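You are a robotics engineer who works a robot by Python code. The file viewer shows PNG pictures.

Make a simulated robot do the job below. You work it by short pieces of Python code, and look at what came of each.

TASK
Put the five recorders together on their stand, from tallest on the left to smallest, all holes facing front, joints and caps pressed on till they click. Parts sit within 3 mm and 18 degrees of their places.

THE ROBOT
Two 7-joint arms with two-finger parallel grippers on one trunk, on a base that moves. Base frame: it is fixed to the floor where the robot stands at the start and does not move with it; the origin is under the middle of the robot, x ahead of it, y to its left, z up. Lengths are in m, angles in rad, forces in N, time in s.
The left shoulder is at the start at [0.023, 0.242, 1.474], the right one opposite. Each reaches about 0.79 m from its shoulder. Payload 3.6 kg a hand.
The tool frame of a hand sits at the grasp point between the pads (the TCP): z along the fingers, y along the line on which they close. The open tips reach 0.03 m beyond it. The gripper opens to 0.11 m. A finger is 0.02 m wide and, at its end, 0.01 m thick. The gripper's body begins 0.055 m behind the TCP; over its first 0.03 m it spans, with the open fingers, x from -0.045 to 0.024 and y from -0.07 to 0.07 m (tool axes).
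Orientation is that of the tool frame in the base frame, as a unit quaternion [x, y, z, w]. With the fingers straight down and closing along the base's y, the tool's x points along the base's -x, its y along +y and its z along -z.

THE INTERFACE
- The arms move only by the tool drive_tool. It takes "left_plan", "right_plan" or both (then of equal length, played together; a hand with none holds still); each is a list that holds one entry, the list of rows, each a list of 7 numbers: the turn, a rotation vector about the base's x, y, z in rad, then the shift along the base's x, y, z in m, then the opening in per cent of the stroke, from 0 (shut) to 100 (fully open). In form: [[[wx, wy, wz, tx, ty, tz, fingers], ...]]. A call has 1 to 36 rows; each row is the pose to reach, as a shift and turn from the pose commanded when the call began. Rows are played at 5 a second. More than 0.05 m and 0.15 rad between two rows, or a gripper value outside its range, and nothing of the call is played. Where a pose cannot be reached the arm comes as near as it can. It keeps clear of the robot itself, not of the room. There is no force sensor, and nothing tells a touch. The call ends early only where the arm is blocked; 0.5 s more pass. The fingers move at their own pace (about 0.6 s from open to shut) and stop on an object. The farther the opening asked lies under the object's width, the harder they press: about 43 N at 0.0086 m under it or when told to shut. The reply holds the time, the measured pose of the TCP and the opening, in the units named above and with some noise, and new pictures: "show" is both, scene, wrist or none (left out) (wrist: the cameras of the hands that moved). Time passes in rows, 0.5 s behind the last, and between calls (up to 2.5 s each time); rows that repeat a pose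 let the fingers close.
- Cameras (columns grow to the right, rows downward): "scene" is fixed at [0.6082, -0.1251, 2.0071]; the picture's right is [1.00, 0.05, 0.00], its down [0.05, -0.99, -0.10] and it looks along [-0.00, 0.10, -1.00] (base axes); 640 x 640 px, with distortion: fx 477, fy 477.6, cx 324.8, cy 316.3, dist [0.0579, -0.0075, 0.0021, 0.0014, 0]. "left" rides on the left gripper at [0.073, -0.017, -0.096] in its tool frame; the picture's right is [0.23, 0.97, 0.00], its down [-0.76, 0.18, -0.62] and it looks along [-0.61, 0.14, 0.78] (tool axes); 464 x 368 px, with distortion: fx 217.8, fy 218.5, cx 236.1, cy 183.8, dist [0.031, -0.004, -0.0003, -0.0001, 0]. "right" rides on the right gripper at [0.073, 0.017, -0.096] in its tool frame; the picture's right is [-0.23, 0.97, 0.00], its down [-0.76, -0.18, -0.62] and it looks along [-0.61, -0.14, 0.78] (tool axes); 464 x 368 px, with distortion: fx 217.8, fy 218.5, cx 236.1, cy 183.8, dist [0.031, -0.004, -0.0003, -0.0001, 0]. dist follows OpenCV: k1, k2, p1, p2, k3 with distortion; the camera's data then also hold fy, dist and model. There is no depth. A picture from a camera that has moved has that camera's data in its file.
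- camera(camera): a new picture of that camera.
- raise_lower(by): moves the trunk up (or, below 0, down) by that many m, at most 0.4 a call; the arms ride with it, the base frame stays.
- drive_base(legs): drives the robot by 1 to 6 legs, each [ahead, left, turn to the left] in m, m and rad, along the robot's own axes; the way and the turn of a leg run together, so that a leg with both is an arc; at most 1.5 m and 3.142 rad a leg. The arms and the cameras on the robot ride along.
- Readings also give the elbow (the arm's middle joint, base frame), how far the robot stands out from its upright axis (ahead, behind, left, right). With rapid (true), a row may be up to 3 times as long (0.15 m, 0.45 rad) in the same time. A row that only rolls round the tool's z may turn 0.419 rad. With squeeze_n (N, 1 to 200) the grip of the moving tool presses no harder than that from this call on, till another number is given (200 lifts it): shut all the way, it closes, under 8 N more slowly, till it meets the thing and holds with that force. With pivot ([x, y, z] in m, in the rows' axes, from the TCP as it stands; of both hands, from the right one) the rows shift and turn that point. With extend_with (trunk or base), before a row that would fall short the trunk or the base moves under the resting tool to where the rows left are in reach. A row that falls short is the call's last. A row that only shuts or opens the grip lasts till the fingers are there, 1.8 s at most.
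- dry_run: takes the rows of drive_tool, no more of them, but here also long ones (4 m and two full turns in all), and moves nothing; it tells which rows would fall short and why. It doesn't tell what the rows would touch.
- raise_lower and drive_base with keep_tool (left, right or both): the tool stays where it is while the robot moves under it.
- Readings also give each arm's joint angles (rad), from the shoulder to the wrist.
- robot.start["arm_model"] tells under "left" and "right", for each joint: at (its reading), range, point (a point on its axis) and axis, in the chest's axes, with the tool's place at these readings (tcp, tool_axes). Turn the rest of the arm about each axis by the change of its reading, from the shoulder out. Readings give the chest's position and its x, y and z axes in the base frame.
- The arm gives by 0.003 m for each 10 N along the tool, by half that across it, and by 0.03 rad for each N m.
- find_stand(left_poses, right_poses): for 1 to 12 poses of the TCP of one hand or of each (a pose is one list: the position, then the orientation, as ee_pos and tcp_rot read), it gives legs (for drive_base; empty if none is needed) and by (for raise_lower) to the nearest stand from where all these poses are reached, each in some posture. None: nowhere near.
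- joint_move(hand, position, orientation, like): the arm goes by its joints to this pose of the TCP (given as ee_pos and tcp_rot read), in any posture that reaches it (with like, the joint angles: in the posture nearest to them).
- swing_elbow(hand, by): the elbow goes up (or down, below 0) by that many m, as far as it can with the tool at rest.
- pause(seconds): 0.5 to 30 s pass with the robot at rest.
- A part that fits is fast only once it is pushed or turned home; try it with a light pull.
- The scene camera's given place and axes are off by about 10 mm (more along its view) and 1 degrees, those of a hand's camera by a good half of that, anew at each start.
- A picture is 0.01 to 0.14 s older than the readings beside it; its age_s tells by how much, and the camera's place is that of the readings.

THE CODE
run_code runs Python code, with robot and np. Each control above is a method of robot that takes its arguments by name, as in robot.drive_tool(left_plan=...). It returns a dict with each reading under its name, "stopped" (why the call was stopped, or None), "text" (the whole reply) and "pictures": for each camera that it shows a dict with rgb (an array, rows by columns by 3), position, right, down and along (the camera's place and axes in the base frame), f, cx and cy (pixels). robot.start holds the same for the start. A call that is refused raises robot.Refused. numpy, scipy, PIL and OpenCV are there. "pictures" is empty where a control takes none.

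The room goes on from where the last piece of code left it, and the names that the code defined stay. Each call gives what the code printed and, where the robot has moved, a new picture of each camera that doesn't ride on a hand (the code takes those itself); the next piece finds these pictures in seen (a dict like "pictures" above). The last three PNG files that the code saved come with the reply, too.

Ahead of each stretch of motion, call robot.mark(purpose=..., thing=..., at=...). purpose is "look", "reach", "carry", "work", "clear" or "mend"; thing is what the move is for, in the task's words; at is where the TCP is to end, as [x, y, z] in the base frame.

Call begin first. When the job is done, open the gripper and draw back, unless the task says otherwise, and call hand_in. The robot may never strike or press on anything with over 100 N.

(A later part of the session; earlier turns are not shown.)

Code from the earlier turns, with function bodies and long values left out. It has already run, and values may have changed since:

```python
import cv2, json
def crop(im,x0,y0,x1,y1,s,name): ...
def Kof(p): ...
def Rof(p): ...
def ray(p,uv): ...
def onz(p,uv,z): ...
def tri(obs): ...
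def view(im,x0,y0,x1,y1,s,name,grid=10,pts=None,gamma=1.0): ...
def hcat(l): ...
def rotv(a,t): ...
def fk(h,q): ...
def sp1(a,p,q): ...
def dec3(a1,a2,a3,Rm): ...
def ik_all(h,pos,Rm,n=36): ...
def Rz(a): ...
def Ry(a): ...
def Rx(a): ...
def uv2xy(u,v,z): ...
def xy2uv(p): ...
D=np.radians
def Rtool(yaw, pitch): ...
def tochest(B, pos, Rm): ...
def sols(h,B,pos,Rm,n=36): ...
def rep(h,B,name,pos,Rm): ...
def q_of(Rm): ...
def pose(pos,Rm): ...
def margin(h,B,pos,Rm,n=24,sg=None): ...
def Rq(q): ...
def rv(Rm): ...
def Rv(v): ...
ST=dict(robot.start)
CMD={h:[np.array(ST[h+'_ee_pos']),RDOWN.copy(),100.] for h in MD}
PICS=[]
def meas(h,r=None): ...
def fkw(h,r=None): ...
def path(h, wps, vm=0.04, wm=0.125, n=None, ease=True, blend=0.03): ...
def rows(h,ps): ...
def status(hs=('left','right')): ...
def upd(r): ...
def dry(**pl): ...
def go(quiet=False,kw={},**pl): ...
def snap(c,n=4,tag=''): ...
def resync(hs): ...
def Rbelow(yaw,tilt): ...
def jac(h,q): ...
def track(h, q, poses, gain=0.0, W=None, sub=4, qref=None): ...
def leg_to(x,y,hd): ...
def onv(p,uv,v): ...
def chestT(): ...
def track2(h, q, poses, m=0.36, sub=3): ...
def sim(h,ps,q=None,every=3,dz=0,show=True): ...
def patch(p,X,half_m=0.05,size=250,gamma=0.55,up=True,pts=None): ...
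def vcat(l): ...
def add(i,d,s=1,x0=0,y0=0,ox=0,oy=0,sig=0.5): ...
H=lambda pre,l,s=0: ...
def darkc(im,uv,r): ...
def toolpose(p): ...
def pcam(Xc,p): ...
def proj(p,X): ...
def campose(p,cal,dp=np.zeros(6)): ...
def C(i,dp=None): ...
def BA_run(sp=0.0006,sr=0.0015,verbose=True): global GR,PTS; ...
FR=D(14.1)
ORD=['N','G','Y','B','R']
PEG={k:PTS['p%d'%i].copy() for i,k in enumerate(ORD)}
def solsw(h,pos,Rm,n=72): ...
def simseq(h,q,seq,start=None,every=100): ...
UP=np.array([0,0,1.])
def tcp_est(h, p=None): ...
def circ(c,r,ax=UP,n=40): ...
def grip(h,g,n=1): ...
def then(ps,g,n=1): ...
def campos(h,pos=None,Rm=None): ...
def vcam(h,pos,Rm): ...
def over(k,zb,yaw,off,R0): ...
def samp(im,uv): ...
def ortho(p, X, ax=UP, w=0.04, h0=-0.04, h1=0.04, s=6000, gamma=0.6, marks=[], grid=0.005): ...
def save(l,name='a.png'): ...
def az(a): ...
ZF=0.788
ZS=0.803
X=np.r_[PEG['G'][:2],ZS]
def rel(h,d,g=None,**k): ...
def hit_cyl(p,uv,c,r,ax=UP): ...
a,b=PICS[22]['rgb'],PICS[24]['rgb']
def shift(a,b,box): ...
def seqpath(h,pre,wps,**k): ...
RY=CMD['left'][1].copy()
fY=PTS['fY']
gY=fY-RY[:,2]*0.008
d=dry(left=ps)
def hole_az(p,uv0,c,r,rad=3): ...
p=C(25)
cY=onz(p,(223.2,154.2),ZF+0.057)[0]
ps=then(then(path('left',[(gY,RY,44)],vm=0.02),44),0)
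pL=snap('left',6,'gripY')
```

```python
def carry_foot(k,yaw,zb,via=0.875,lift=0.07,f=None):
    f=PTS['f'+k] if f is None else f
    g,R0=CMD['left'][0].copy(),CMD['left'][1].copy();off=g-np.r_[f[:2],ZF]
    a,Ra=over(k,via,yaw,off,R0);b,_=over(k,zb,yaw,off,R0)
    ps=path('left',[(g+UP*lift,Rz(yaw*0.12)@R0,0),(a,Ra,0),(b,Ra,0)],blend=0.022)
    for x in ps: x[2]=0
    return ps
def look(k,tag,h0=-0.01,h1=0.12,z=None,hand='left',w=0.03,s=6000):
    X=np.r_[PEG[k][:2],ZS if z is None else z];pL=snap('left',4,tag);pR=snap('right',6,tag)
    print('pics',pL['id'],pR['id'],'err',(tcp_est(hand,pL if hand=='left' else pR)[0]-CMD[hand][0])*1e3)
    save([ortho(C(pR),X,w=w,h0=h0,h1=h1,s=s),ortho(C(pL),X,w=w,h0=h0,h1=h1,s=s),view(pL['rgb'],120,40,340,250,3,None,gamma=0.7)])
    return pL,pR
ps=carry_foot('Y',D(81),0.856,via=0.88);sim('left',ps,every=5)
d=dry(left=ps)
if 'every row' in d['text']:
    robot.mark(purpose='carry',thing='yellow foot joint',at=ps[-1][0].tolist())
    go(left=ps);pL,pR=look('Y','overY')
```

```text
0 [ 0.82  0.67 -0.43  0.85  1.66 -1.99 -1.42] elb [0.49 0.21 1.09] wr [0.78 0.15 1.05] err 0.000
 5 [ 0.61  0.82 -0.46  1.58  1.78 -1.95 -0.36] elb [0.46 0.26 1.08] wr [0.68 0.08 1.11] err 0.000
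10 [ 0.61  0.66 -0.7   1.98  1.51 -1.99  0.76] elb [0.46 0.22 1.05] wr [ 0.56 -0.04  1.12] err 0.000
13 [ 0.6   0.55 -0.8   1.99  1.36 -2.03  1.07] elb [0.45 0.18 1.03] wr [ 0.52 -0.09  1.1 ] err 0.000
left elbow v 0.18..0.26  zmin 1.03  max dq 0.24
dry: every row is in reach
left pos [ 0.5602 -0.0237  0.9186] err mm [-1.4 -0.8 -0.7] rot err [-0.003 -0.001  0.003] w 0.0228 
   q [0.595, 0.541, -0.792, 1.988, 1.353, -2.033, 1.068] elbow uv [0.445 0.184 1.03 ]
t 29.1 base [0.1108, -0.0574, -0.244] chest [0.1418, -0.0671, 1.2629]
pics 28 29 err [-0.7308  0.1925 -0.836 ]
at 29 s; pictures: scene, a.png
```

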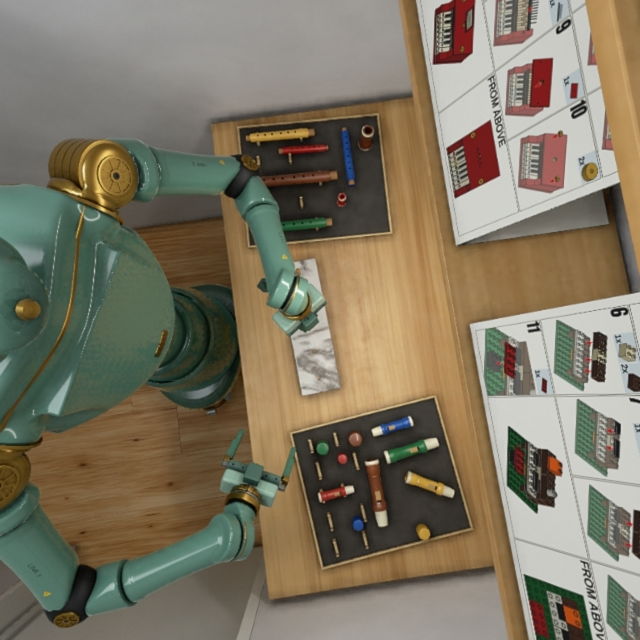

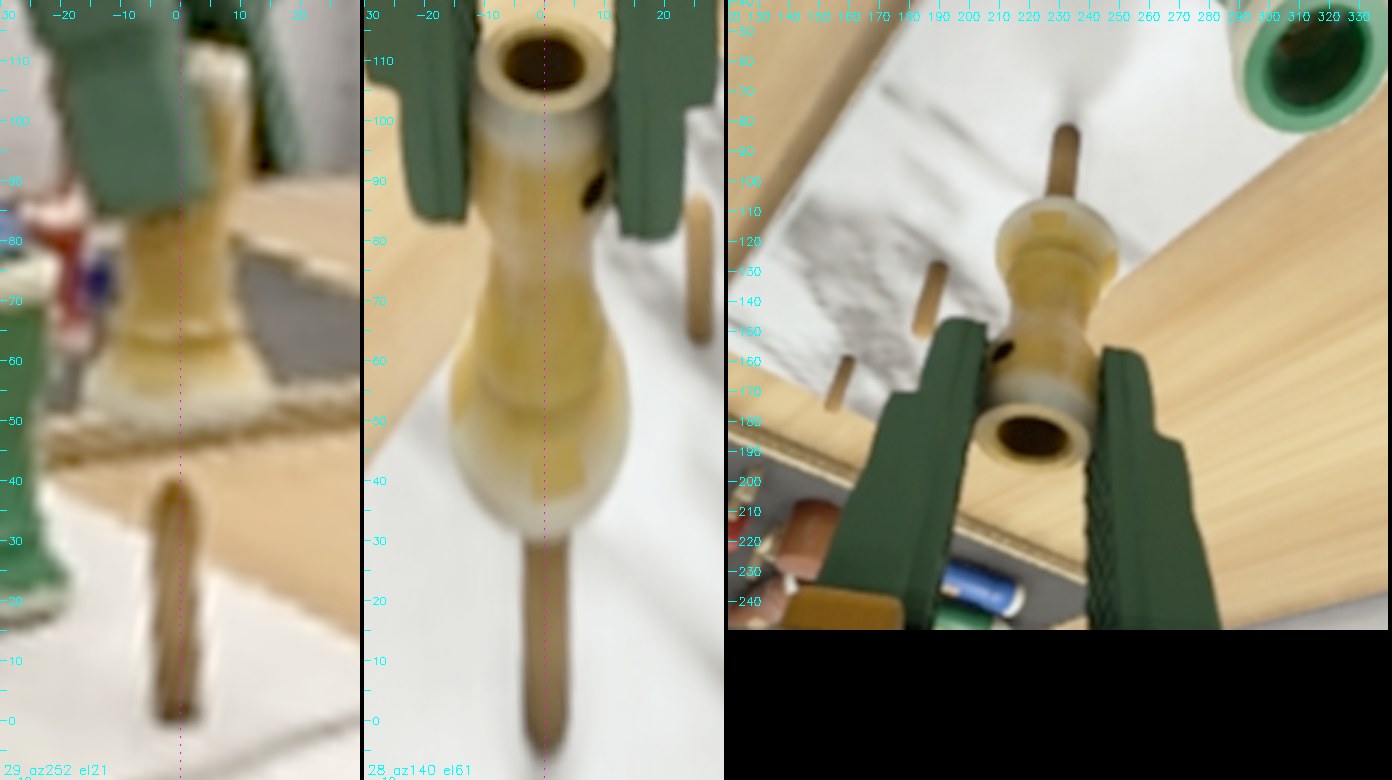

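```python
def corr(k,pa,da,pb,db):
    # da, db: wanted shift to the right in the two upright views, mm
    A=[]
    for p in (pa,pb):
        v=np.r_[PEG[k][:2],0]-C(p)['position'];r=np.cross(v,UP);A.append(r[:2]/np.linalg.norm(r))
    return np.r_[np.linalg.solve(np.array(A),np.array([da,db])*1e-3),0]
def down(h,c,first,total,vm=0.011):
    p0,R0,g=CMD[h];return path(h,[(p0+c-UP*first,R0,g),(p0+c-UP*total,R0,g)],vm=vm,blend=0.002)
c=corr('Y',pR,-0.6,pL,1.2);print(c)
ps=down('left',c,0.008,0.056)
robot.mark(purpose='work',thing='yellow foot joint',at=ps[-1][0].tolist())
go(left=ps);pL0=pL;pL,pR=look('Y','setY',-0.03,0.08)
p=C(pL);print(hole_az(C(pL0),(211,156.5),np.r_[onz(C(pL0),(221,185.5),ZS+0.1095)[0][:2],ZS],0.011))
```

```text
[-0.0009 -0.0008  0.    ]
left pos [ 0.5599 -0.0244  0.8662] err mm [-0.8 -0.7  2.9] rot err [-0.005 -0.001  0.003] w 0.0228 
   q [0.518, 0.518, -0.812, 1.874, 1.173, -1.838, 0.908] elbow uv [0.426 0.183 1.014]
t 30.8 base [0.1108, -0.0574, -0.244] chest [0.1418, -0.0668, 1.2639]
pics 30 31 err [0.5605 0.199  2.8125]
(np.float64(185.8543324131939), np.float64(0.09530466044587843), array([210.8683, 156.7661]))
at 31 s; pictures: scene, a.png
```

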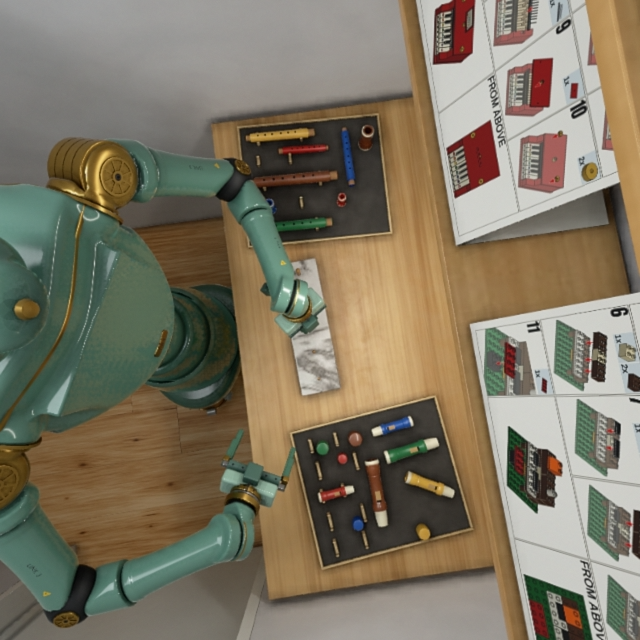

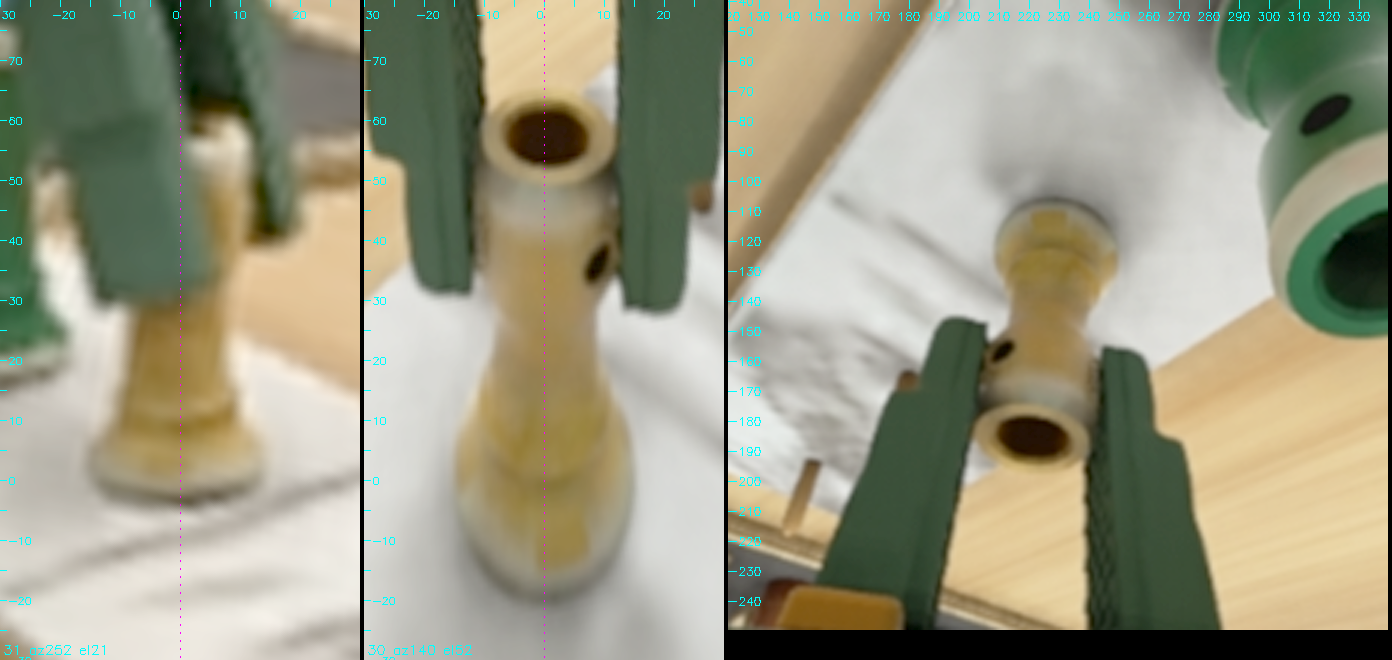

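```python
p=C(30)
for r_ in (0.012,0.0125,0.013): print(hole_az(p,(319,78),np.r_[PEG['G'][:2],ZS],r_,rad=9))
XG=np.r_[PEG['G'][:2],ZS]
save([ortho(p,XG,w=0.03,h0=-0.04,h1=0.09),view(p['rgb'],260,0,400,170,5,None,gamma=0.7)])
```

```text
(np.float64(187.80491820307626), np.float64(0.049165860427038105), array([318.7458,  77.5012]))
(np.float64(187.46703898179138), np.float64(0.050007845062833095), array([318.7458,  77.5012]))
(np.float64(187.1554007383883), np.float64(0.05084915479329147), array([318.7458,  77.5012]))
at 31 s; pictures: a.png
```

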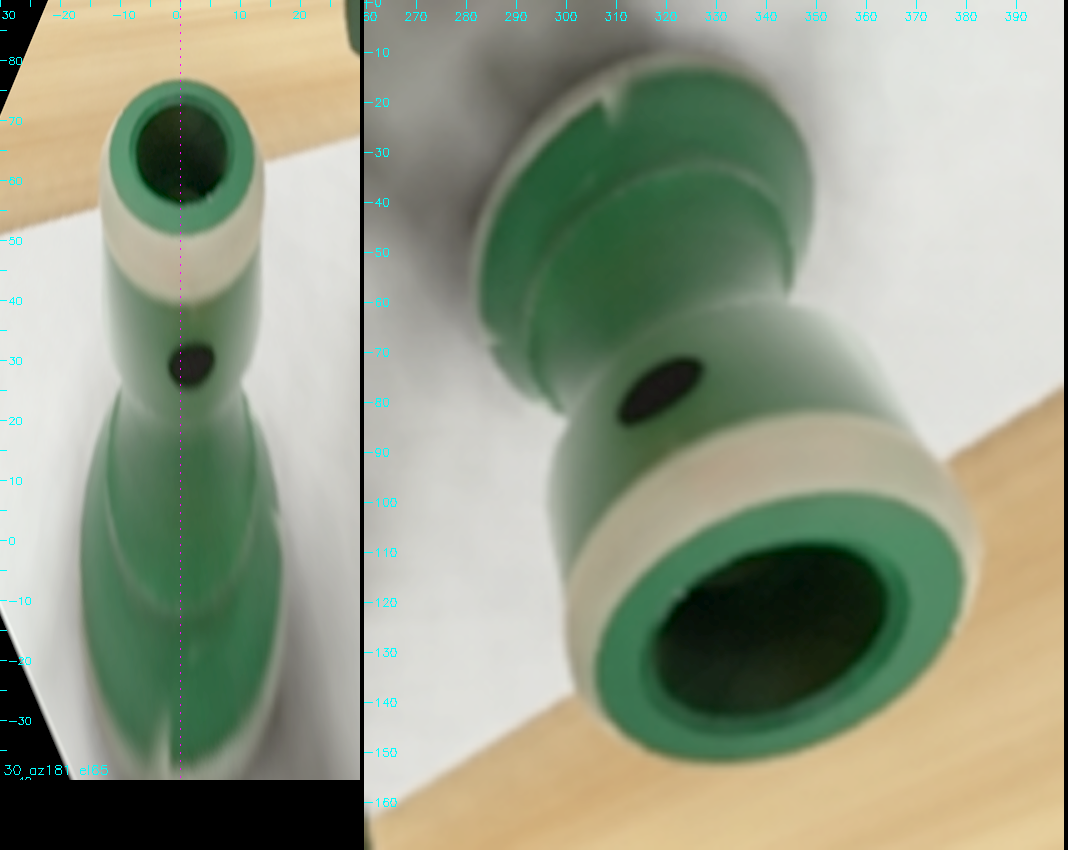

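```python
ps=rel('left',-UP*0.003);ps=ps+[ps[-1]]
go(left=ps);pL,pR=look('Y','setY2',-0.03,0.08)
a,b=PICS[30]['rgb'],pL['rgb']
print('foot in hand',shift(a,b,(208,104,246,196)),'stand',shift(a,b,(150,110,205,140)),'green',shift(a,b,(290,20,380,150)))
```

```text
left pos [ 0.5602 -0.0244  0.8661] err mm [-0.5 -0.7  5.8] rot err [-0.005 -0.001  0.001] w 0.0228 
   q [0.518, 0.517, -0.81, 1.873, 1.173, -1.836, 0.906] elbow uv [0.423 0.179 1.017]
t 31.3 base [0.1108, -0.0574, -0.244] chest [0.1415, -0.0667, 1.2638]
pics 32 33 err [0.9177 0.0823 5.7941]
foot in hand (array([-0.0359,  0.0254]), 0.9980712982602007) stand (array([-0.1805, -0.2094]), 0.9990181386233669) green (array([ 0.0554, -0.4096]), 0.9995743004476629)
at 31 s; pictures: scene, a.png
```

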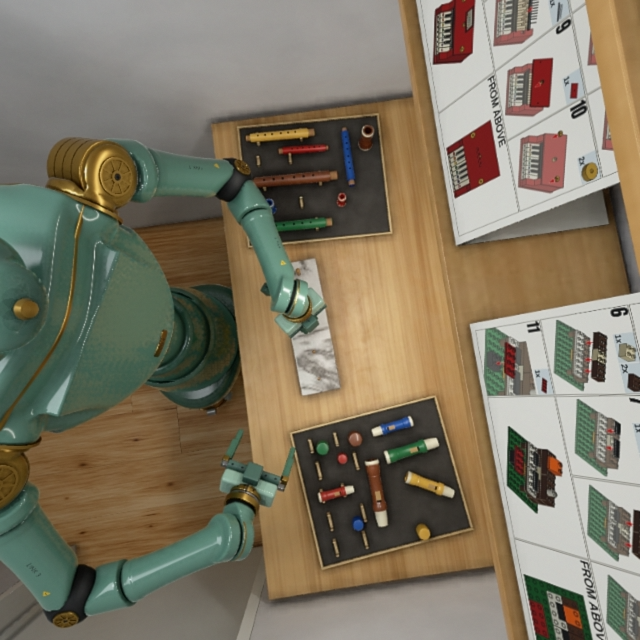

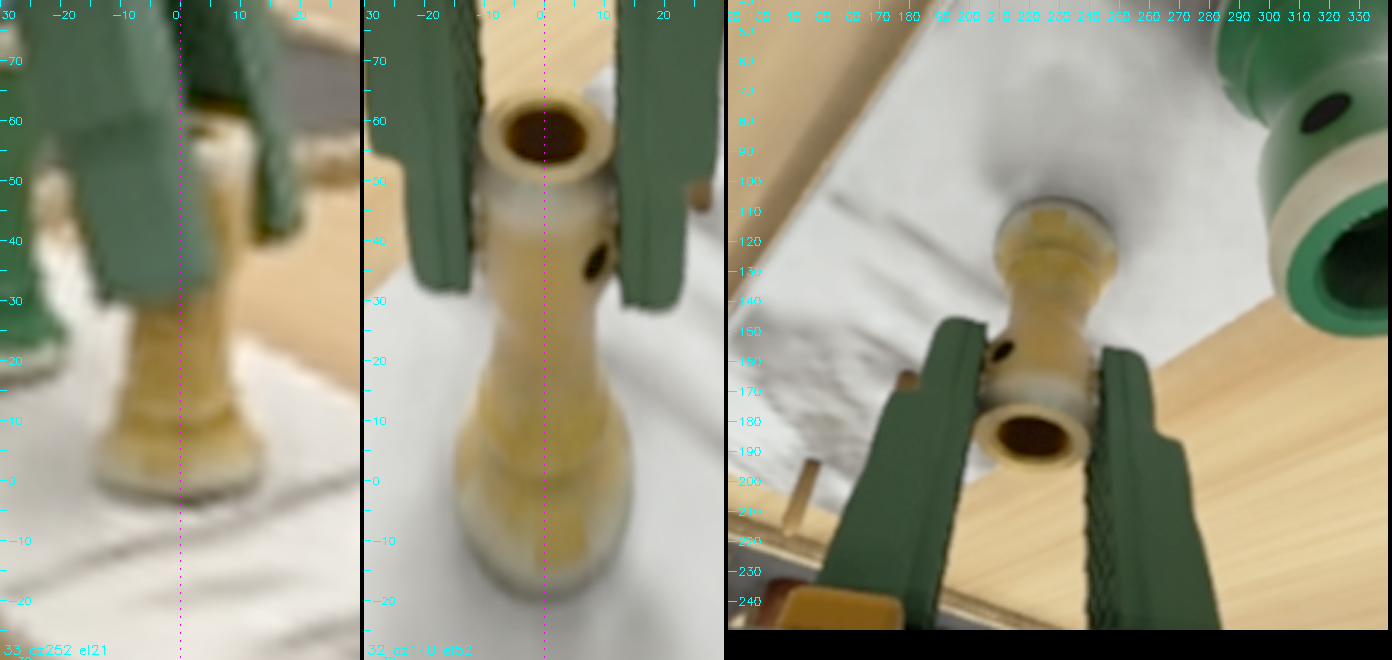

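```python
print(hole_az(C(16),(305.5,152.3),np.r_[PTS['fR'][:2],ZF],0.0088,rad=3))
def release(h,g,back):
    p0,R0,_=CMD[h];return [[p0+np.array(back),R0,CMD[h][2]],[p0+np.array(back),R0,g],[p0+np.array(back),R0,g]]
RR=Rbelow(D(35),D(15));fR=PTS['fR'];gR=fR-RR[:,2]*0.010
pre=release('left',40,UP*0.0055)
ps=seqpath('left',pre,[(pre[-1][0]+UP*0.06,pre[-1][1],40),(gR+UP*0.085,RR,38),(gR+UP*0.022,RR,38)],vm=0.035,blend=0.025)
sim('left',ps,every=5)
d=dry(left=ps)
if 'every row' in d['text']:
    robot.mark(purpose='reach',thing='red foot joint',at=gR.tolist())
    go(left=ps)
    pL=snap('left',6,'preR');pR=snap('right',6,'preR');print(pL['id'],pR['id'],(tcp_est('left',pL)[0]-CMD['left'][0])*1e3)
    save([view(pL['rgb'],0,0,464,280,2,None,grid=20,gamma=0.7),ortho(C(pL),np.r_[fR[:2],ZF],w=0.025,h0=-0.03,h1=0.075),patch(C(pL),PTS['fN']-UP*0.03,0.05,500)])
```

```text
(np.float64(240.95695311508848), np.float64(0.031959842997166255), array([305.8808, 152.2281]))
 0 [ 0.52  0.51 -0.82  1.87  1.17 -1.84  0.91] elb [0.43 0.18 1.01] wr [ 0.52 -0.09  1.05] err 0.000
 5 [ 0.59  0.58 -0.77  2.01  1.37 -2.05  1.13] elb [0.45 0.2  1.03] wr [ 0.52 -0.07  1.11] err 0.000
10 [ 0.42  0.86 -0.55  2.06  1.37 -1.95  1.46] elb [0.43 0.29 1.07] wr [0.56 0.03 1.11] err 0.000
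15 [ 0.26  1.07 -0.34  1.89  1.39 -1.81  1.72] elb [0.41 0.34 1.11] wr [0.61 0.14 1.11] err 0.000
19 [ 0.21  0.99 -0.34  1.69  1.23 -1.64  1.66] elb [0.4  0.33 1.09] wr [0.63 0.16 1.04] err 0.000
left elbow v 0.18..0.35  zmin 1.01  max dq 0.11
dry: every row is in reach
left pos [0.6275 0.305  0.8599] err mm [ 0.1 -0.5 -1.2] rot err [-0.003 -0.     0.004] w 0.0426 
   q [0.194, 0.976, -0.309, 1.688, 1.218, -1.648, 1.658] elbow uv [0.396 0.331 1.085]
t 36.0 base [0.1108, -0.0574, -0.244] chest [0.1423, -0.0668, 1.2632]
34 35 [-0.4674 -0.5365 -1.1304]
at 36 s; pictures: scene, a.png
```

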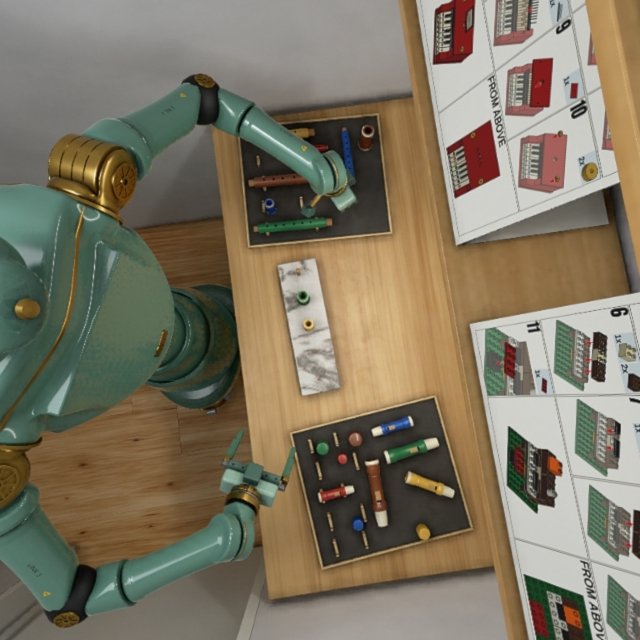

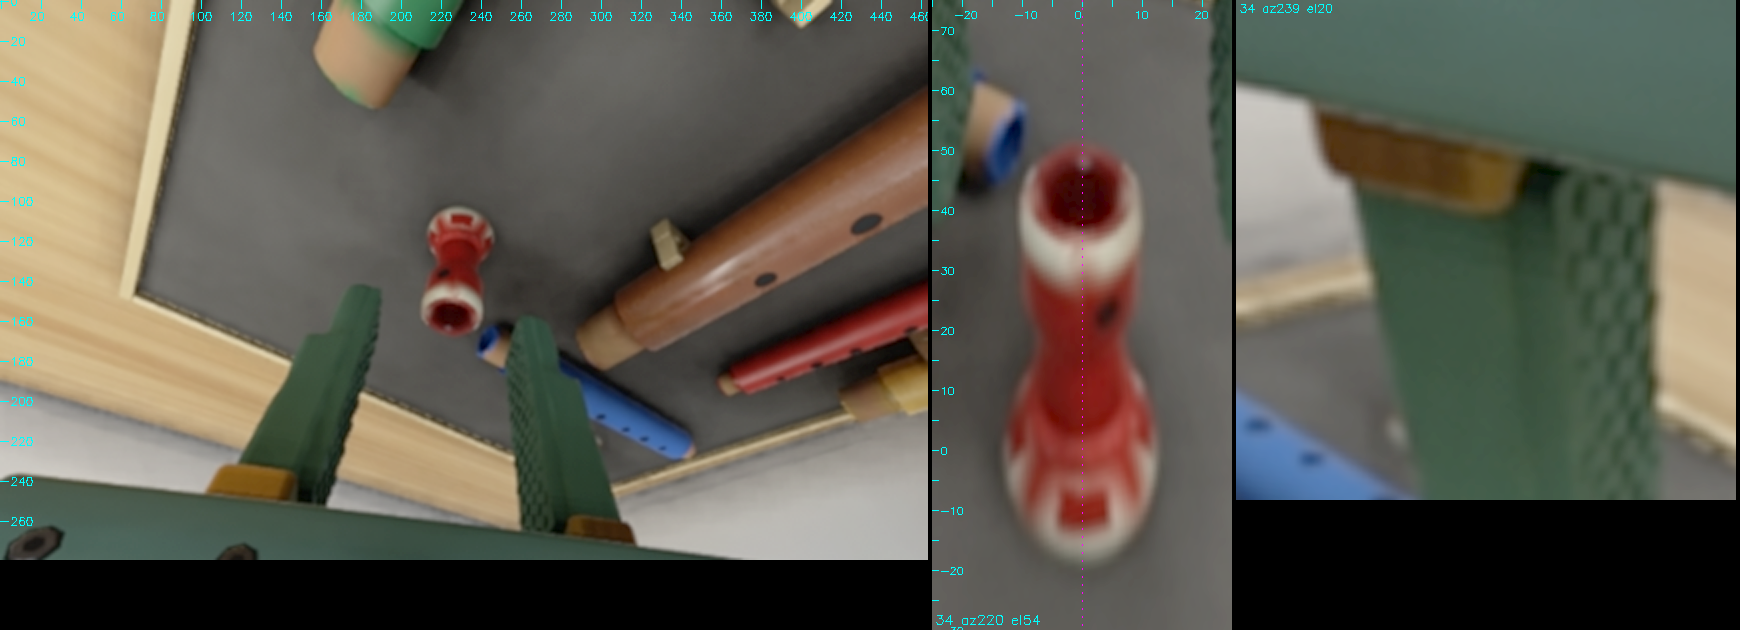

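```python
def foot_meas(p,htop,rb,hole_uv,cen_uv=None,rad=3):
    p=C(p)
    c=onz(p,cen_uv,htop)[0]
    a,z,uv=hole_az(p,hole_uv,np.r_[c[:2],ZF],rb,rad);return c,a,z,uv
go(left=then(then(path('left',[(gR,RR,38)],vm=0.02),38),0))
pL=snap('left',6,'gripR');print(pL['id'],(tcp_est('left',pL)[0]-CMD['left'][0])*1e3)
save([view(pL['rgb'],180,100,270,210,7,None,gamma=0.6,grid=5),ortho(C(pL),np.r_[fR[:2],ZF],w=0.025,h0=-0.03,h1=0.06,s=8000)])
```

```text
left pos [0.6273 0.3035 0.8365] err mm [-0.1 -2.  -2.6] rot err [-0.003 -0.     0.004] w 0.0188 
   q [0.194, 0.935, -0.328, 1.635, 1.159, -1.592, 1.621] elbow uv [0.393 0.322 1.074]
t 38.0 base [0.1108, -0.0574, -0.244] chest [0.1422, -0.0668, 1.2632]
36 [-0.408  -1.7558 -1.8127]
at 38 s; pictures: scene, a.png
```

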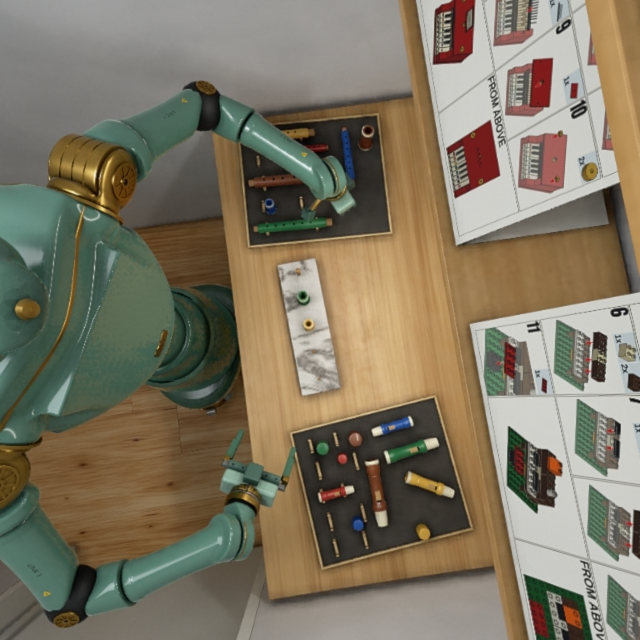

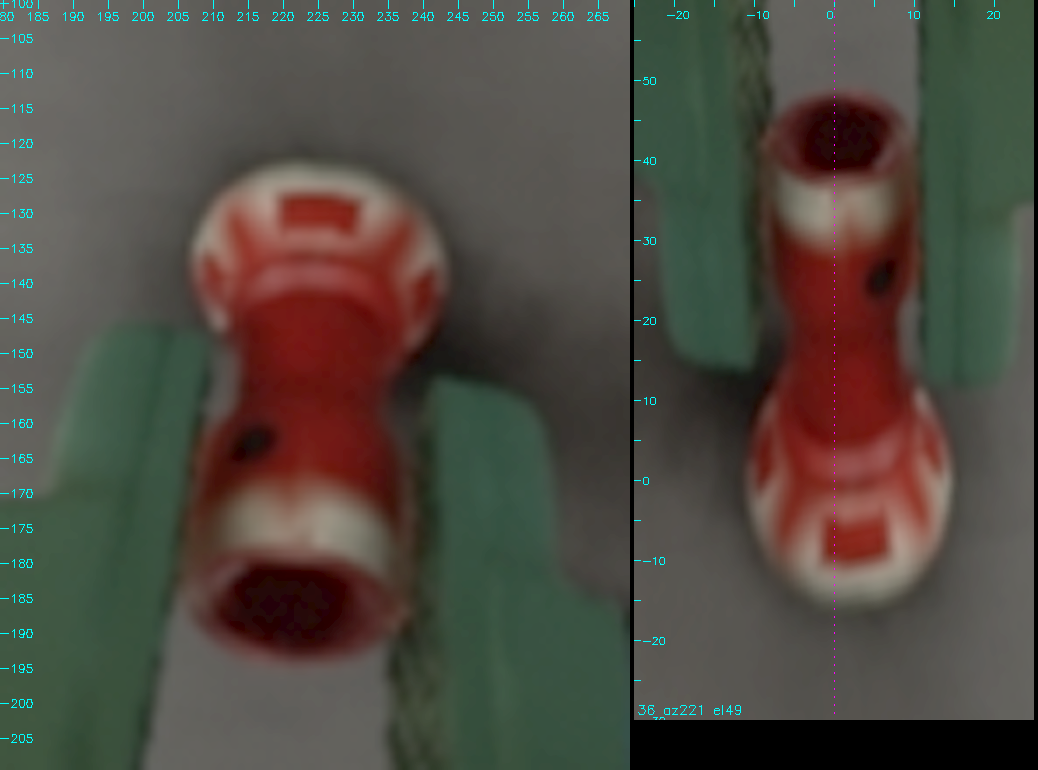

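```python
c,a,z,uv=foot_meas(36,ZF+0.043,0.0092,(215.7,163),(221.6,186));print(c,a,z)
e=tcp_est('left',pL)[0]-CMD['left'][0]
ps=carry_foot('R',D(192-a),0.846,via=0.885,lift=0.085,f=c-e);sim('left',ps,every=5)
d=dry(left=ps)
if 'every row' in d['text']:
    robot.mark(purpose='carry',thing='red foot joint',at=ps[-1][0].tolist())
    go(left=ps);pL,pR=look('R','overR',h1=0.1,s=7000)
```

```text
[0.6295 0.3064 0.831 ] 254.46482823193037 0.03256293003982497
 0 [ 0.19  0.97 -0.31  1.68  1.21 -1.63  1.62] elb [0.39 0.33 1.08] wr [0.63 0.16 1.04] err 0.000
 5 [ 0.4   0.92 -0.46  1.96  1.38 -1.97  1.7 ] elb [0.43 0.3  1.08] wr [0.59 0.07 1.11] err 0.000
10 [ 0.67  0.5  -0.77  1.9   1.35 -2.21  1.7 ] elb [0.46 0.17 1.04] wr [ 0.55 -0.1   1.12] err 0.000
15 [ 0.81  0.13 -0.95  1.53  1.16 -2.02  1.39] elb [0.45 0.04 1.04] wr [ 0.51 -0.23  1.09] err 0.000
16 [ 0.79  0.14 -0.96  1.51  1.13 -1.97  1.36] elb [0.45 0.05 1.04] wr [ 0.51 -0.23  1.08] err 0.000
left elbow v 0.04..0.35  zmin 1.03  max dq 0.10
dry: every row is in reach
left pos [ 0.5923 -0.1569  0.897 ] err mm [-0.1 -1.4 -0.1] rot err [-0.006  0.001 -0.   ] w 0.0188 
   q [0.791, 0.136, -0.956, 1.508, 1.126, -1.967, 1.354] elbow uv [0.447 0.048 1.033]
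t 41.8 base [0.1108, -0.0574, -0.244] chest [0.1425, -0.0672, 1.2628]
pics 37 38 err [-0.0323 -0.6262  0.1838]
at 42 s; pictures: scene, a.png
```

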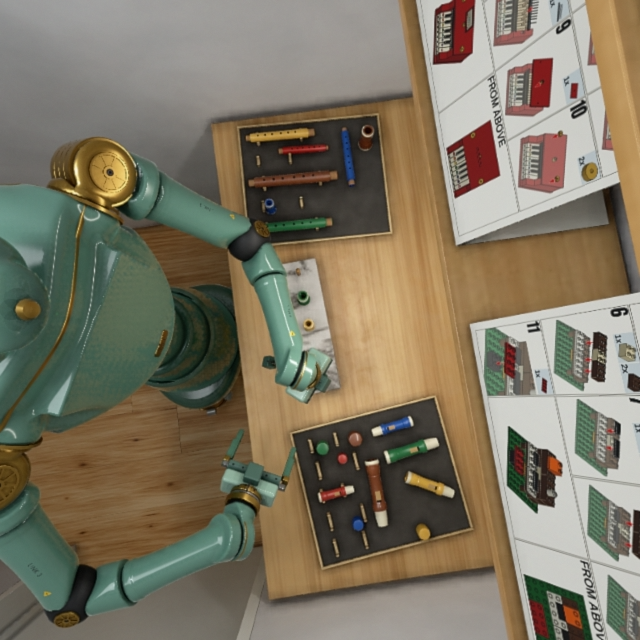

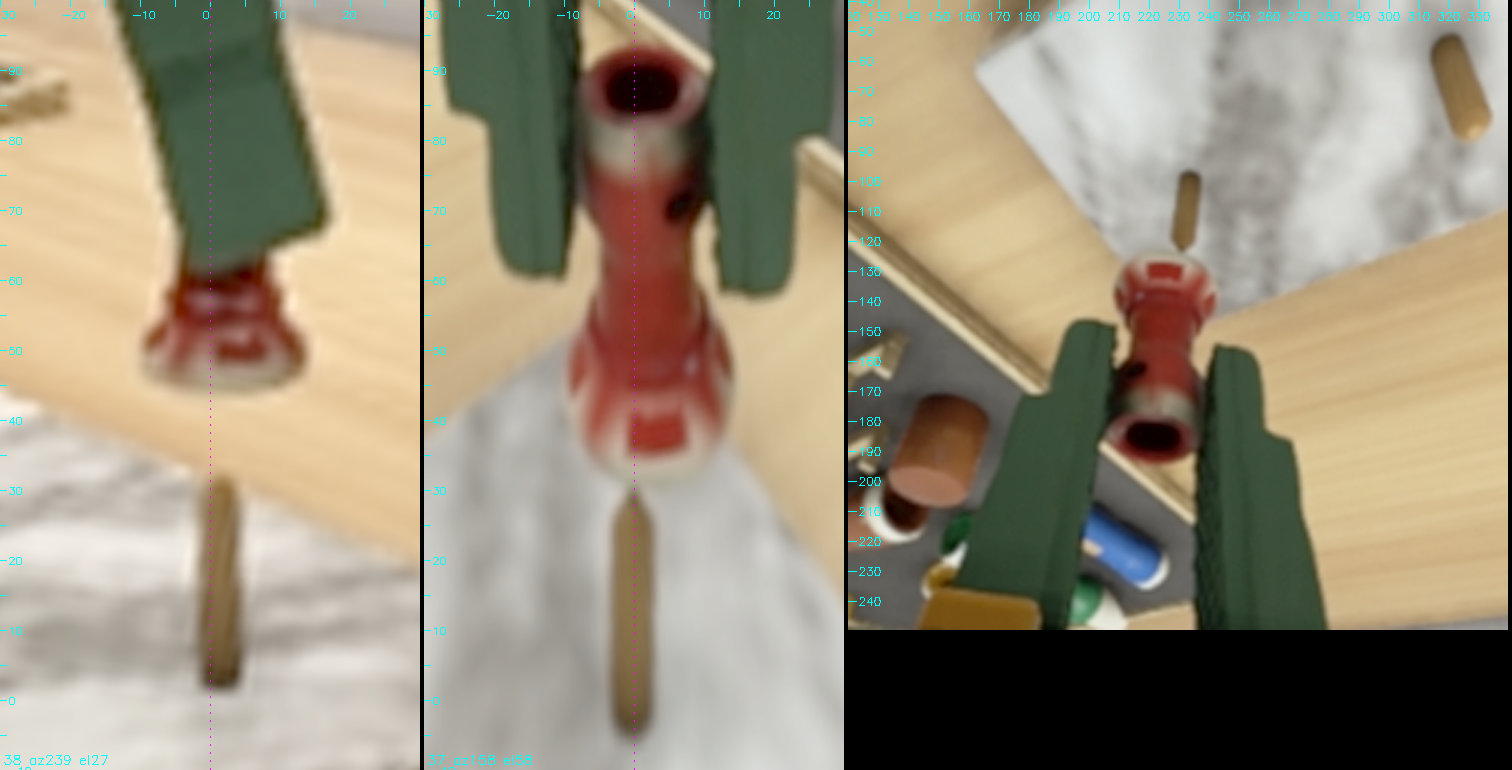

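```python
c=corr('R',pR,-0.7,pL,-2.1);print(c)
ps=down('left',c,0.008,0.0495);ps=ps+[ps[-1]]
robot.mark(purpose='work',thing='red foot joint',at=ps[-1][0].tolist())
go(left=ps);pL0=pL;pL,pR=look('R','setR',-0.03,0.06,s=7000)
print('foot in hand',shift(pL0['rgb'],pL['rgb'],(210,155,235,195)))
p=C(pL);print(foot_meas(pL,ZS+0.043,0.0092,(215.7,163),(221.6,186)))
```

```text
[0.0004 0.0021 0.    ]
left pos [ 0.5928 -0.1553  0.8526] err mm [-0.  -1.9  5. ] rot err [-0.011 -0.004 -0.   ] w 0.0187 
   q [0.75, 0.136, -0.995, 1.408, 1.004, -1.778, 1.248] elbow uv [0.438 0.049 1.027]
t 43.5 base [0.1108, -0.0574, -0.244] chest [0.1411, -0.0678, 1.2636]
pics 39 40 err [-0.0834 -2.2887  4.6754]
foot in hand (array([ 0.2202, -0.2121]), 0.9434651169888714)
(array([ 0.5962, -0.1577,  0.846 ]), np.float64(193.7779219389696), np.float64(0.047684982869554984), array([214.9237, 163.0903]))
at 44 s; pictures: scene, a.png
```

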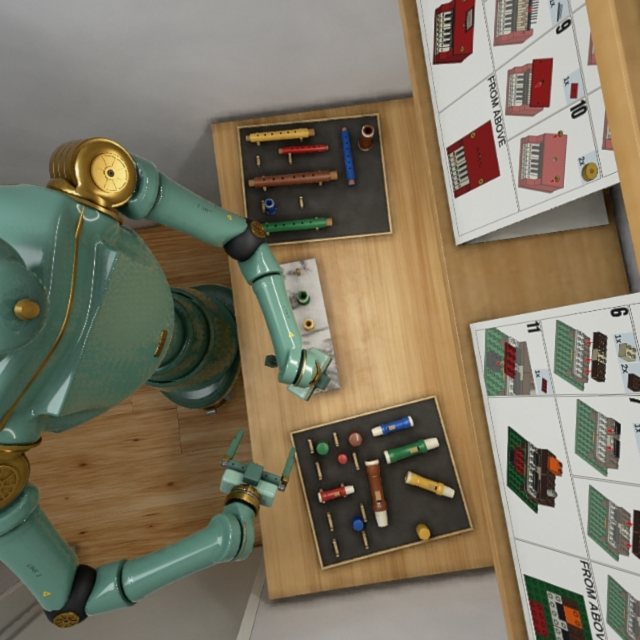

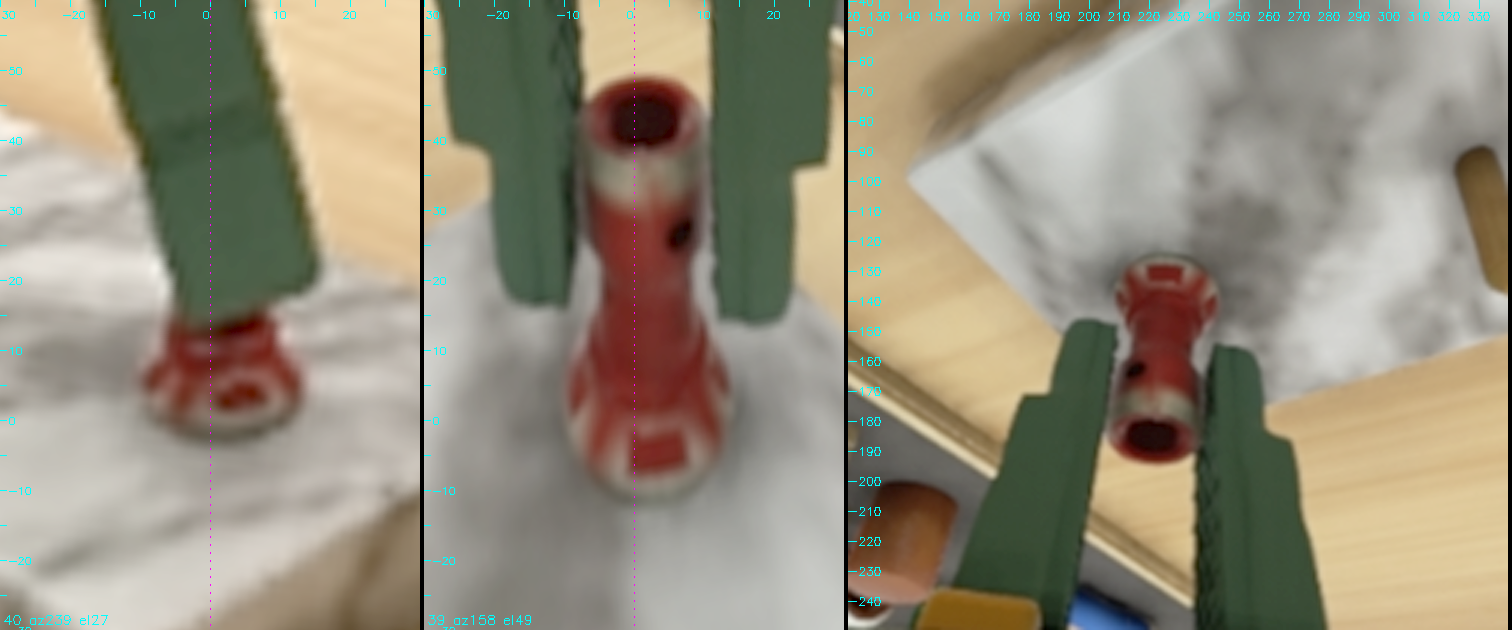

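```python
def topview(p,z,cen,w,h,s=4000,yaw=0):
    a=np.arange(-w,w,1/s);b=np.arange(h,-h,-1/s);Rr=Rz(yaw)
    G=np.r_[cen[:2],z]+a[None,:,None]*(-Rr[:,1])+b[:,None,None]*Rr[:,0]
    Xc=(G.reshape(-1,3)-p['position'])@Rof(p).T
    uv=pcam(Xc,p);uv[(Xc[:,2]<0.02)|(np.hypot(Xc[:,0],Xc[:,1])>1.8*Xc[:,2])]=-100;uv=uv.reshape(len(b),len(a),2).astype(np.float32)
    return cv2.remap(p['rgb'],uv[...,0].copy(),uv[...,1].copy(),cv2.INTER_CUBIC)
def mark_top(im,pts,cen,w,h,s=4000,yaw=0,r=2):
    im=np.ascontiguousarray(im);Rr=Rz(yaw)
    for q in np.atleast_2d(pts):
        d=np.r_[q[:2]-cen[:2],0];cv2.circle(im,(int(round((d@-Rr[:,1]+w)*s)),int(round((h-d@Rr[:,0])*s))),r,(255,0,255),-1)
    return im
cen=PEG['R'];P5=np.array([PEG[k] for k in ORD]+[PTS['SFR'],PTS['SBR']])
save([mark_top(topview(C(i),ZS,cen,0.08,0.06,5000,FR),P5,cen,0.08,0.06,5000,FR) for i in (37,39)])
print(onz(C(37),(161.7,63.3),ZS),onz(C(39),(139.3,99),ZS),PTS['SFR'])
print(onz(C(37),(233.3,99.5),ZS),onz(C(37),(319.8,56),ZS),onz(C(39),(328.5,94),ZS),PEG)
```

```text
[[ 0.5559 -0.1991  0.803 ]] [[ 0.5569 -0.2018  0.803 ]] [ 0.5561 -0.2008  0.8022]
[[ 0.5953 -0.1562  0.803 ]] [[ 0.5784 -0.0898  0.803 ]] [[ 0.5796 -0.0931  0.803 ]] {'N': array([0.5296, 0.107 , 0.8498]), 'G': array([0.5462, 0.0413, 0.8435]), 'Y': array([ 0.563 , -0.0243,  0.8383]), 'B': array([ 0.5799, -0.0906,  0.8344]), 'R': array([ 0.5959, -0.1565,  0.83  ])}
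at 44 s; pictures: a.png
```

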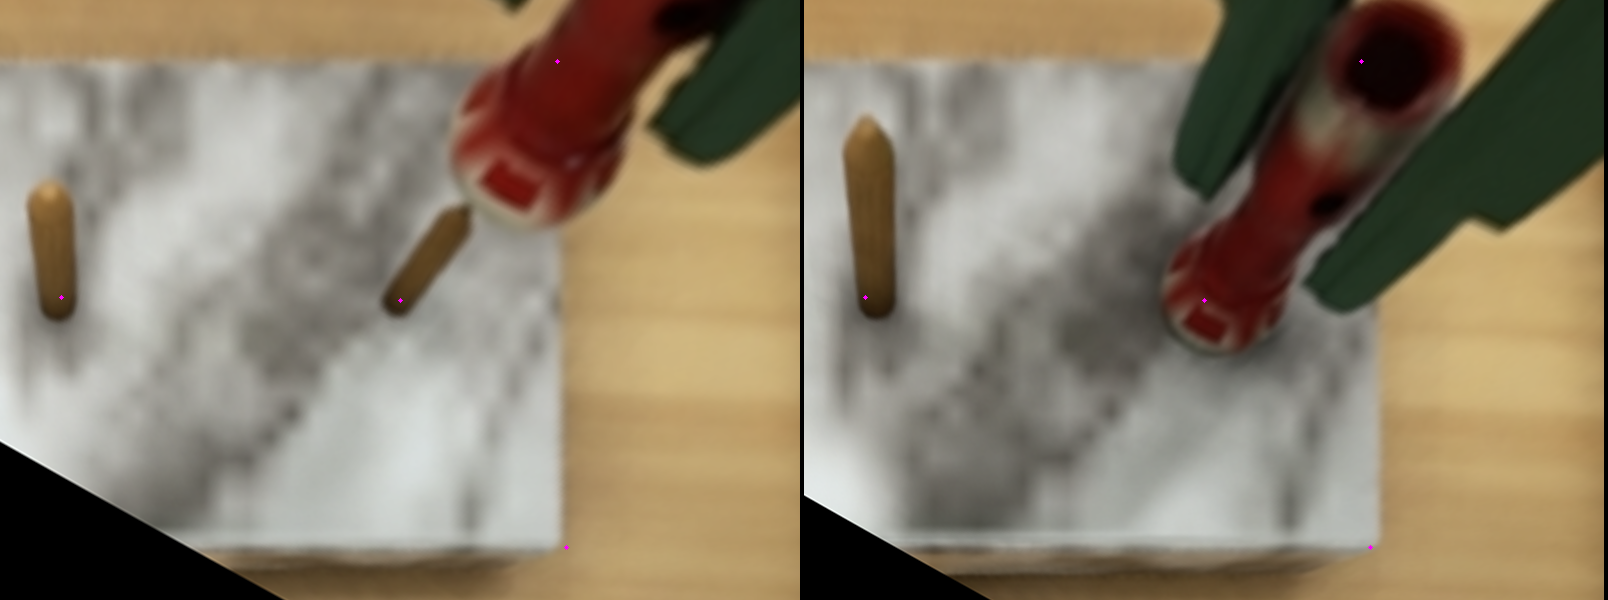

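```python
def vis(p,X):
    q=C(p);Xc=(X-q['position'])@Rof(q).T
    if Xc[2]<0.03 or np.hypot(Xc[0],Xc[1])>1.6*Xc[2]: return False
    u=proj(q,X)[0];H_,W_=p['rgb'].shape[:2];return 3<u[0]<W_-3 and 3<u[1]<(H_ if p['cam']=='scene' else 255)
rowsI=[]
for k in 'NB':
    Xf=np.r_[PTS['f'+k][:2],ZF];ids_=[p['id'] for p in PICS if p['cam']=='left' and vis(p,PTS['f'+k]-UP*0.015)]+[7,10]
    rowsI.append(hcat([ortho(C(i),Xf,w=0.022,h0=-0.01,h1=0.085,s=4000,gamma=0.45) for i in ids_]))
save(vcat(rowsI))
```

```text
at 44 s; pictures: a.png
```

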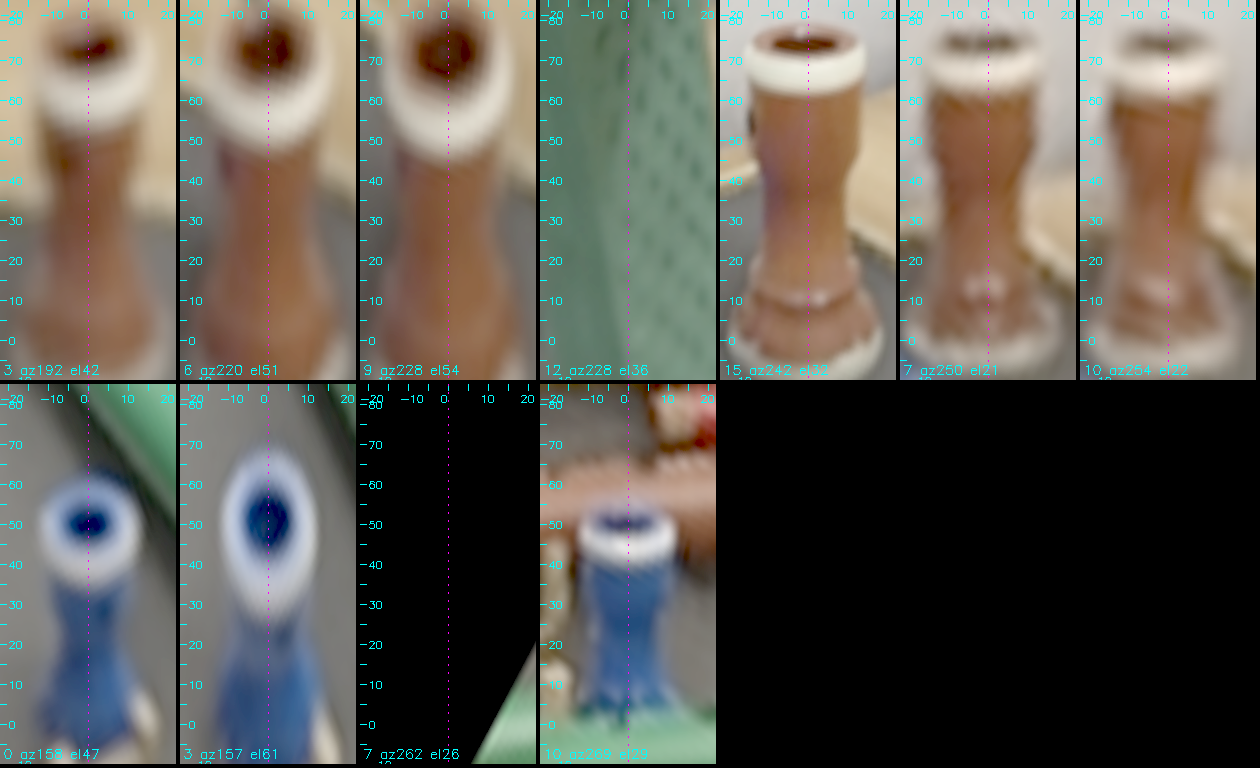

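```python
fB=PTS['fB'];fN=PTS['fN']
def plan_foot(k,Rg,yaw,start,op):
    f=PTS['f'+k];g=f-Rg[:,2]*0.008;off=g-np.r_[f[:2],ZF]
    a,Ra=over(k,0.885,yaw,off,Rg);b,_=over(k,ZS,yaw,off,Rg)
    return [('pick'+k,[(start[0]+UP*0.075,start[1],op),(g+UP*0.085,Rg,op),(g,Rg,op)]),('put'+k,[(g+UP*0.08,Rg,0),(a,Ra,0),(b,Ra,0)])],(b,Ra)
for tilt,yw in [(15,10),(25,10),(25,-20)]:
    s1,e1=plan_foot('B',Rbelow(D(yw),D(tilt)),D(12),CMD['left'],40)
    s2,e2=plan_foot('N',Rbelow(D(-5),D(20)),D(38),e1,48)
    print(tilt,yw);simseq('left',np.array(ST['left_joint angles']),s1+s2)
```

```text
15 10
pickB    n17 -0.42  1.52 -0.48  2.26  0.71 -1.03  1.88 | elb [0.38 0.4  1.22] v 0.05..0.40 zmin 1.02 marg j4 0.03 err 0.000
putB     n16 -1.15  2.57  0.82  1.80  1.49 -1.13  2.73 | elb [0.55 0.15 1.33] v 0.14..0.39 zmin 1.25 marg j1 0.00 err 0.267
pickN    n20 -1.15  1.96  0.36  1.08  2.75 -0.48 -0.46 | elb [0.48 0.32 1.28] v 0.14..0.36 zmin 1.27 marg j1 0.00 err 0.249
putN     n16 -1.11  2.57  0.18  2.27  2.86  0.95 -0.11 | elb [0.55 0.16 1.33] v 0.16..0.33 zmin 1.28 marg j1 0.00 err 0.094
25 10
pickB    n17 -0.39  1.50 -0.63  2.29  0.37 -1.10  2.15 | elb [0.38 0.4  1.22] v 0.05..0.40 zmin 1.02 marg j4 0.00 err 0.014
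putB     n16  0.79  0.24 -1.20  1.59  1.04 -2.14  2.47 | elb [0.45 0.07 1.03] v 0.07..0.40 zmin 1.00 marg j4 0.00 err 0.014
pickN    n20  0.45  1.19 -0.58  1.02  1.72 -1.03  0.05 | elb [0.43 0.35 1.15] v 0.07..0.38 zmin 1.03 marg j6 0.36 err 0.000
putN     n16  0.50  0.82 -0.95  2.15  1.22 -2.17  2.59 | elb [0.43 0.27 1.06] v 0.27..0.39 zmin 1.06 marg j4 0.21 err 0.000
25 -20
pickB    n17 -0.19  1.64 -0.90  2.22  0.08 -0.64  1.75 | elb [0.39 0.4  1.26] v 0.05..0.40 zmin 1.02 marg j4 0.03 err 0.000
putB     n16  0.57  0.28 -0.96  1.73  0.79 -1.90  1.67 | elb [0.42 0.11 1.  ] v 0.10..0.39 zmin 1.00 marg j4 0.01 err 0.000
pickN    n20  0.31  1.01 -0.08  1.02  1.47 -1.28  0.06 | elb [0.41 0.33 1.1 ] v 0.10..0.37 zmin 1.00 marg j4 0.44 err 0.000
putN     n16  0.37  0.75 -0.79  2.15  1.19 -2.26  2.52 | elb [0.41 0.26 1.03] v 0.26..0.38 zmin 1.03 marg j4 0.21 err 0.000
at 44 s; pictures: none, as the robot has not moved
```

```python
RN=Rbelow(D(-5),D(15));gN=fN-RN[:,2]*0.008;offN=gN-np.r_[fN[:2],ZF]
st=CMD['left']
a,Ra=over('N',0.885,D(38),offN,RN);b,_=over('N',ZS,D(38),offN,RN)
for via in [None,(0.70,-0.03,0.94),(0.74,0.0,0.93)]:
    w=[(st[0]+UP*0.06,st[1],40)]+([(uv2xy(*via),RN,48)] if via else [])+[(gN+UP*0.06,RN,48),(gN,RN,48)]
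    w2=[(gN+UP*0.06,RN,0)]+([(uv2xy(0.70,0.10,0.95),Rz(D(25))@RN,0)] if via else [])+[(a,Ra,0),(b,Ra,0)]
    simseq('left',np.array(ST['left_joint angles']),[('pickN',w),('putN',w2)])
print(xy2uv(gN), xy2uv(gN-RN[:,2]*0.19))
```

```text
pickN    n21  0.44  1.03 -0.24  0.94  1.53 -1.35  0.09 | elb [0.43 0.32 1.12] v 0.05..0.36 zmin 1.03 marg j2 0.54 err 0.000
putN     n16  0.42  0.79 -0.81  2.13  1.29 -2.18  2.50 | elb [0.42 0.27 1.05] v 0.27..0.38 zmin 1.05 marg j4 0.24 err 0.000
pickN    n21  0.43  1.00 -0.18  0.94  1.49 -1.38  0.08 | elb [0.43 0.32 1.11] v 0.05..0.34 zmin 1.03 marg j2 0.54 err 0.000
putN     n16  0.42  0.79 -0.81  2.13  1.29 -2.18  2.50 | elb [0.42 0.27 1.05] v 0.27..0.35 zmin 1.05 marg j4 0.26 err 0.000
pickN    n21  0.43  1.02 -0.22  0.94  1.51 -1.36  0.08 | elb [0.43 0.32 1.11] v 0.05..0.34 zmin 1.03 marg j2 0.54 err 0.000
putN     n16  0.44  0.81 -0.83  2.13  1.30 -2.17  2.51 | elb [0.42 0.27 1.05] v 0.27..0.35 zmin 1.05 marg j4 0.26 err 0.000
[0.7603 0.3339 0.8674] [0.7129 0.3473 1.0509]
at 44 s; pictures: none, as the robot has not moved
```

```python
pre=release('left',36,UP*0.0045)
ps=seqpath('left',pre,[(pre[-1][0]+UP*0.06,pre[-1][1],38),(uv2xy(0.70,-0.03,0.94),RN,46),(gN+UP*0.06,RN,48),(gN+UP*0.025,RN,48)],vm=0.04,blend=0.03)
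sim('left',ps,every=6)
d=dry(left=ps)
if 'every row' in d['text']:
    robot.mark(purpose='reach',thing='brown foot joint',at=gN.tolist())
    go(left=ps)
    pL=snap('left',6,'preN');pR=snap('right',6,'preN');print(pL['id'],pR['id'],(tcp_est('left',pL)[0]-CMD['left'][0])*1e3)
    save([view(pL['rgb'],0,0,464,280,2,None,grid=20,gamma=0.7),ortho(C(pL),np.r_[fN[:2],ZF],w=0.025,h0=-0.03,h1=0.09),ortho(C(pR),np.r_[PEG['R'][:2],ZS],w=0.025,h0=-0.01,h1=0.06)])
```

```text
0 [ 0.75  0.13 -0.99  1.4   1.01 -1.79  1.25] elb [0.44 0.05 1.03] wr [ 0.51 -0.23  1.04] err 0.000
 6 [ 0.77  0.3  -0.85  1.64  1.23 -2.07  1.42] elb [0.46 0.1  1.04] wr [ 0.55 -0.17  1.1 ] err 0.000
12 [ 0.67  0.73 -0.55  1.66  1.38 -1.94  1.25] elb [0.47 0.23 1.07] wr [0.66 0.02 1.12] err 0.000
18 [ 0.35  1.1  -0.21  1.41  1.54 -1.56  0.57] elb [0.42 0.34 1.13] wr [0.7  0.26 1.11] err 0.000
22 [ 0.4   1.05 -0.16  1.01  1.53 -1.44  0.15] elb [0.43 0.33 1.12] wr [0.71 0.35 1.08] err 0.000
left elbow v 0.05..0.34  zmin 1.03  max dq 0.14
dry: every row is in reach
left pos [0.6834 0.4713 0.8931] err mm [-0.8  0.8  0.7] rot err [-0.003 -0.001  0.004] w 0.053 
   q [0.393, 1.065, -0.171, 1.018, 1.55, -1.422, 0.15] elbow uv [0.427 0.337 1.123]
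t 49.5 base [0.1108, -0.0574, -0.244] chest [0.1418, -0.0683, 1.2641]
41 42 [0.3173 0.8183 0.5485]
at 50 s; pictures: scene, a.png
```

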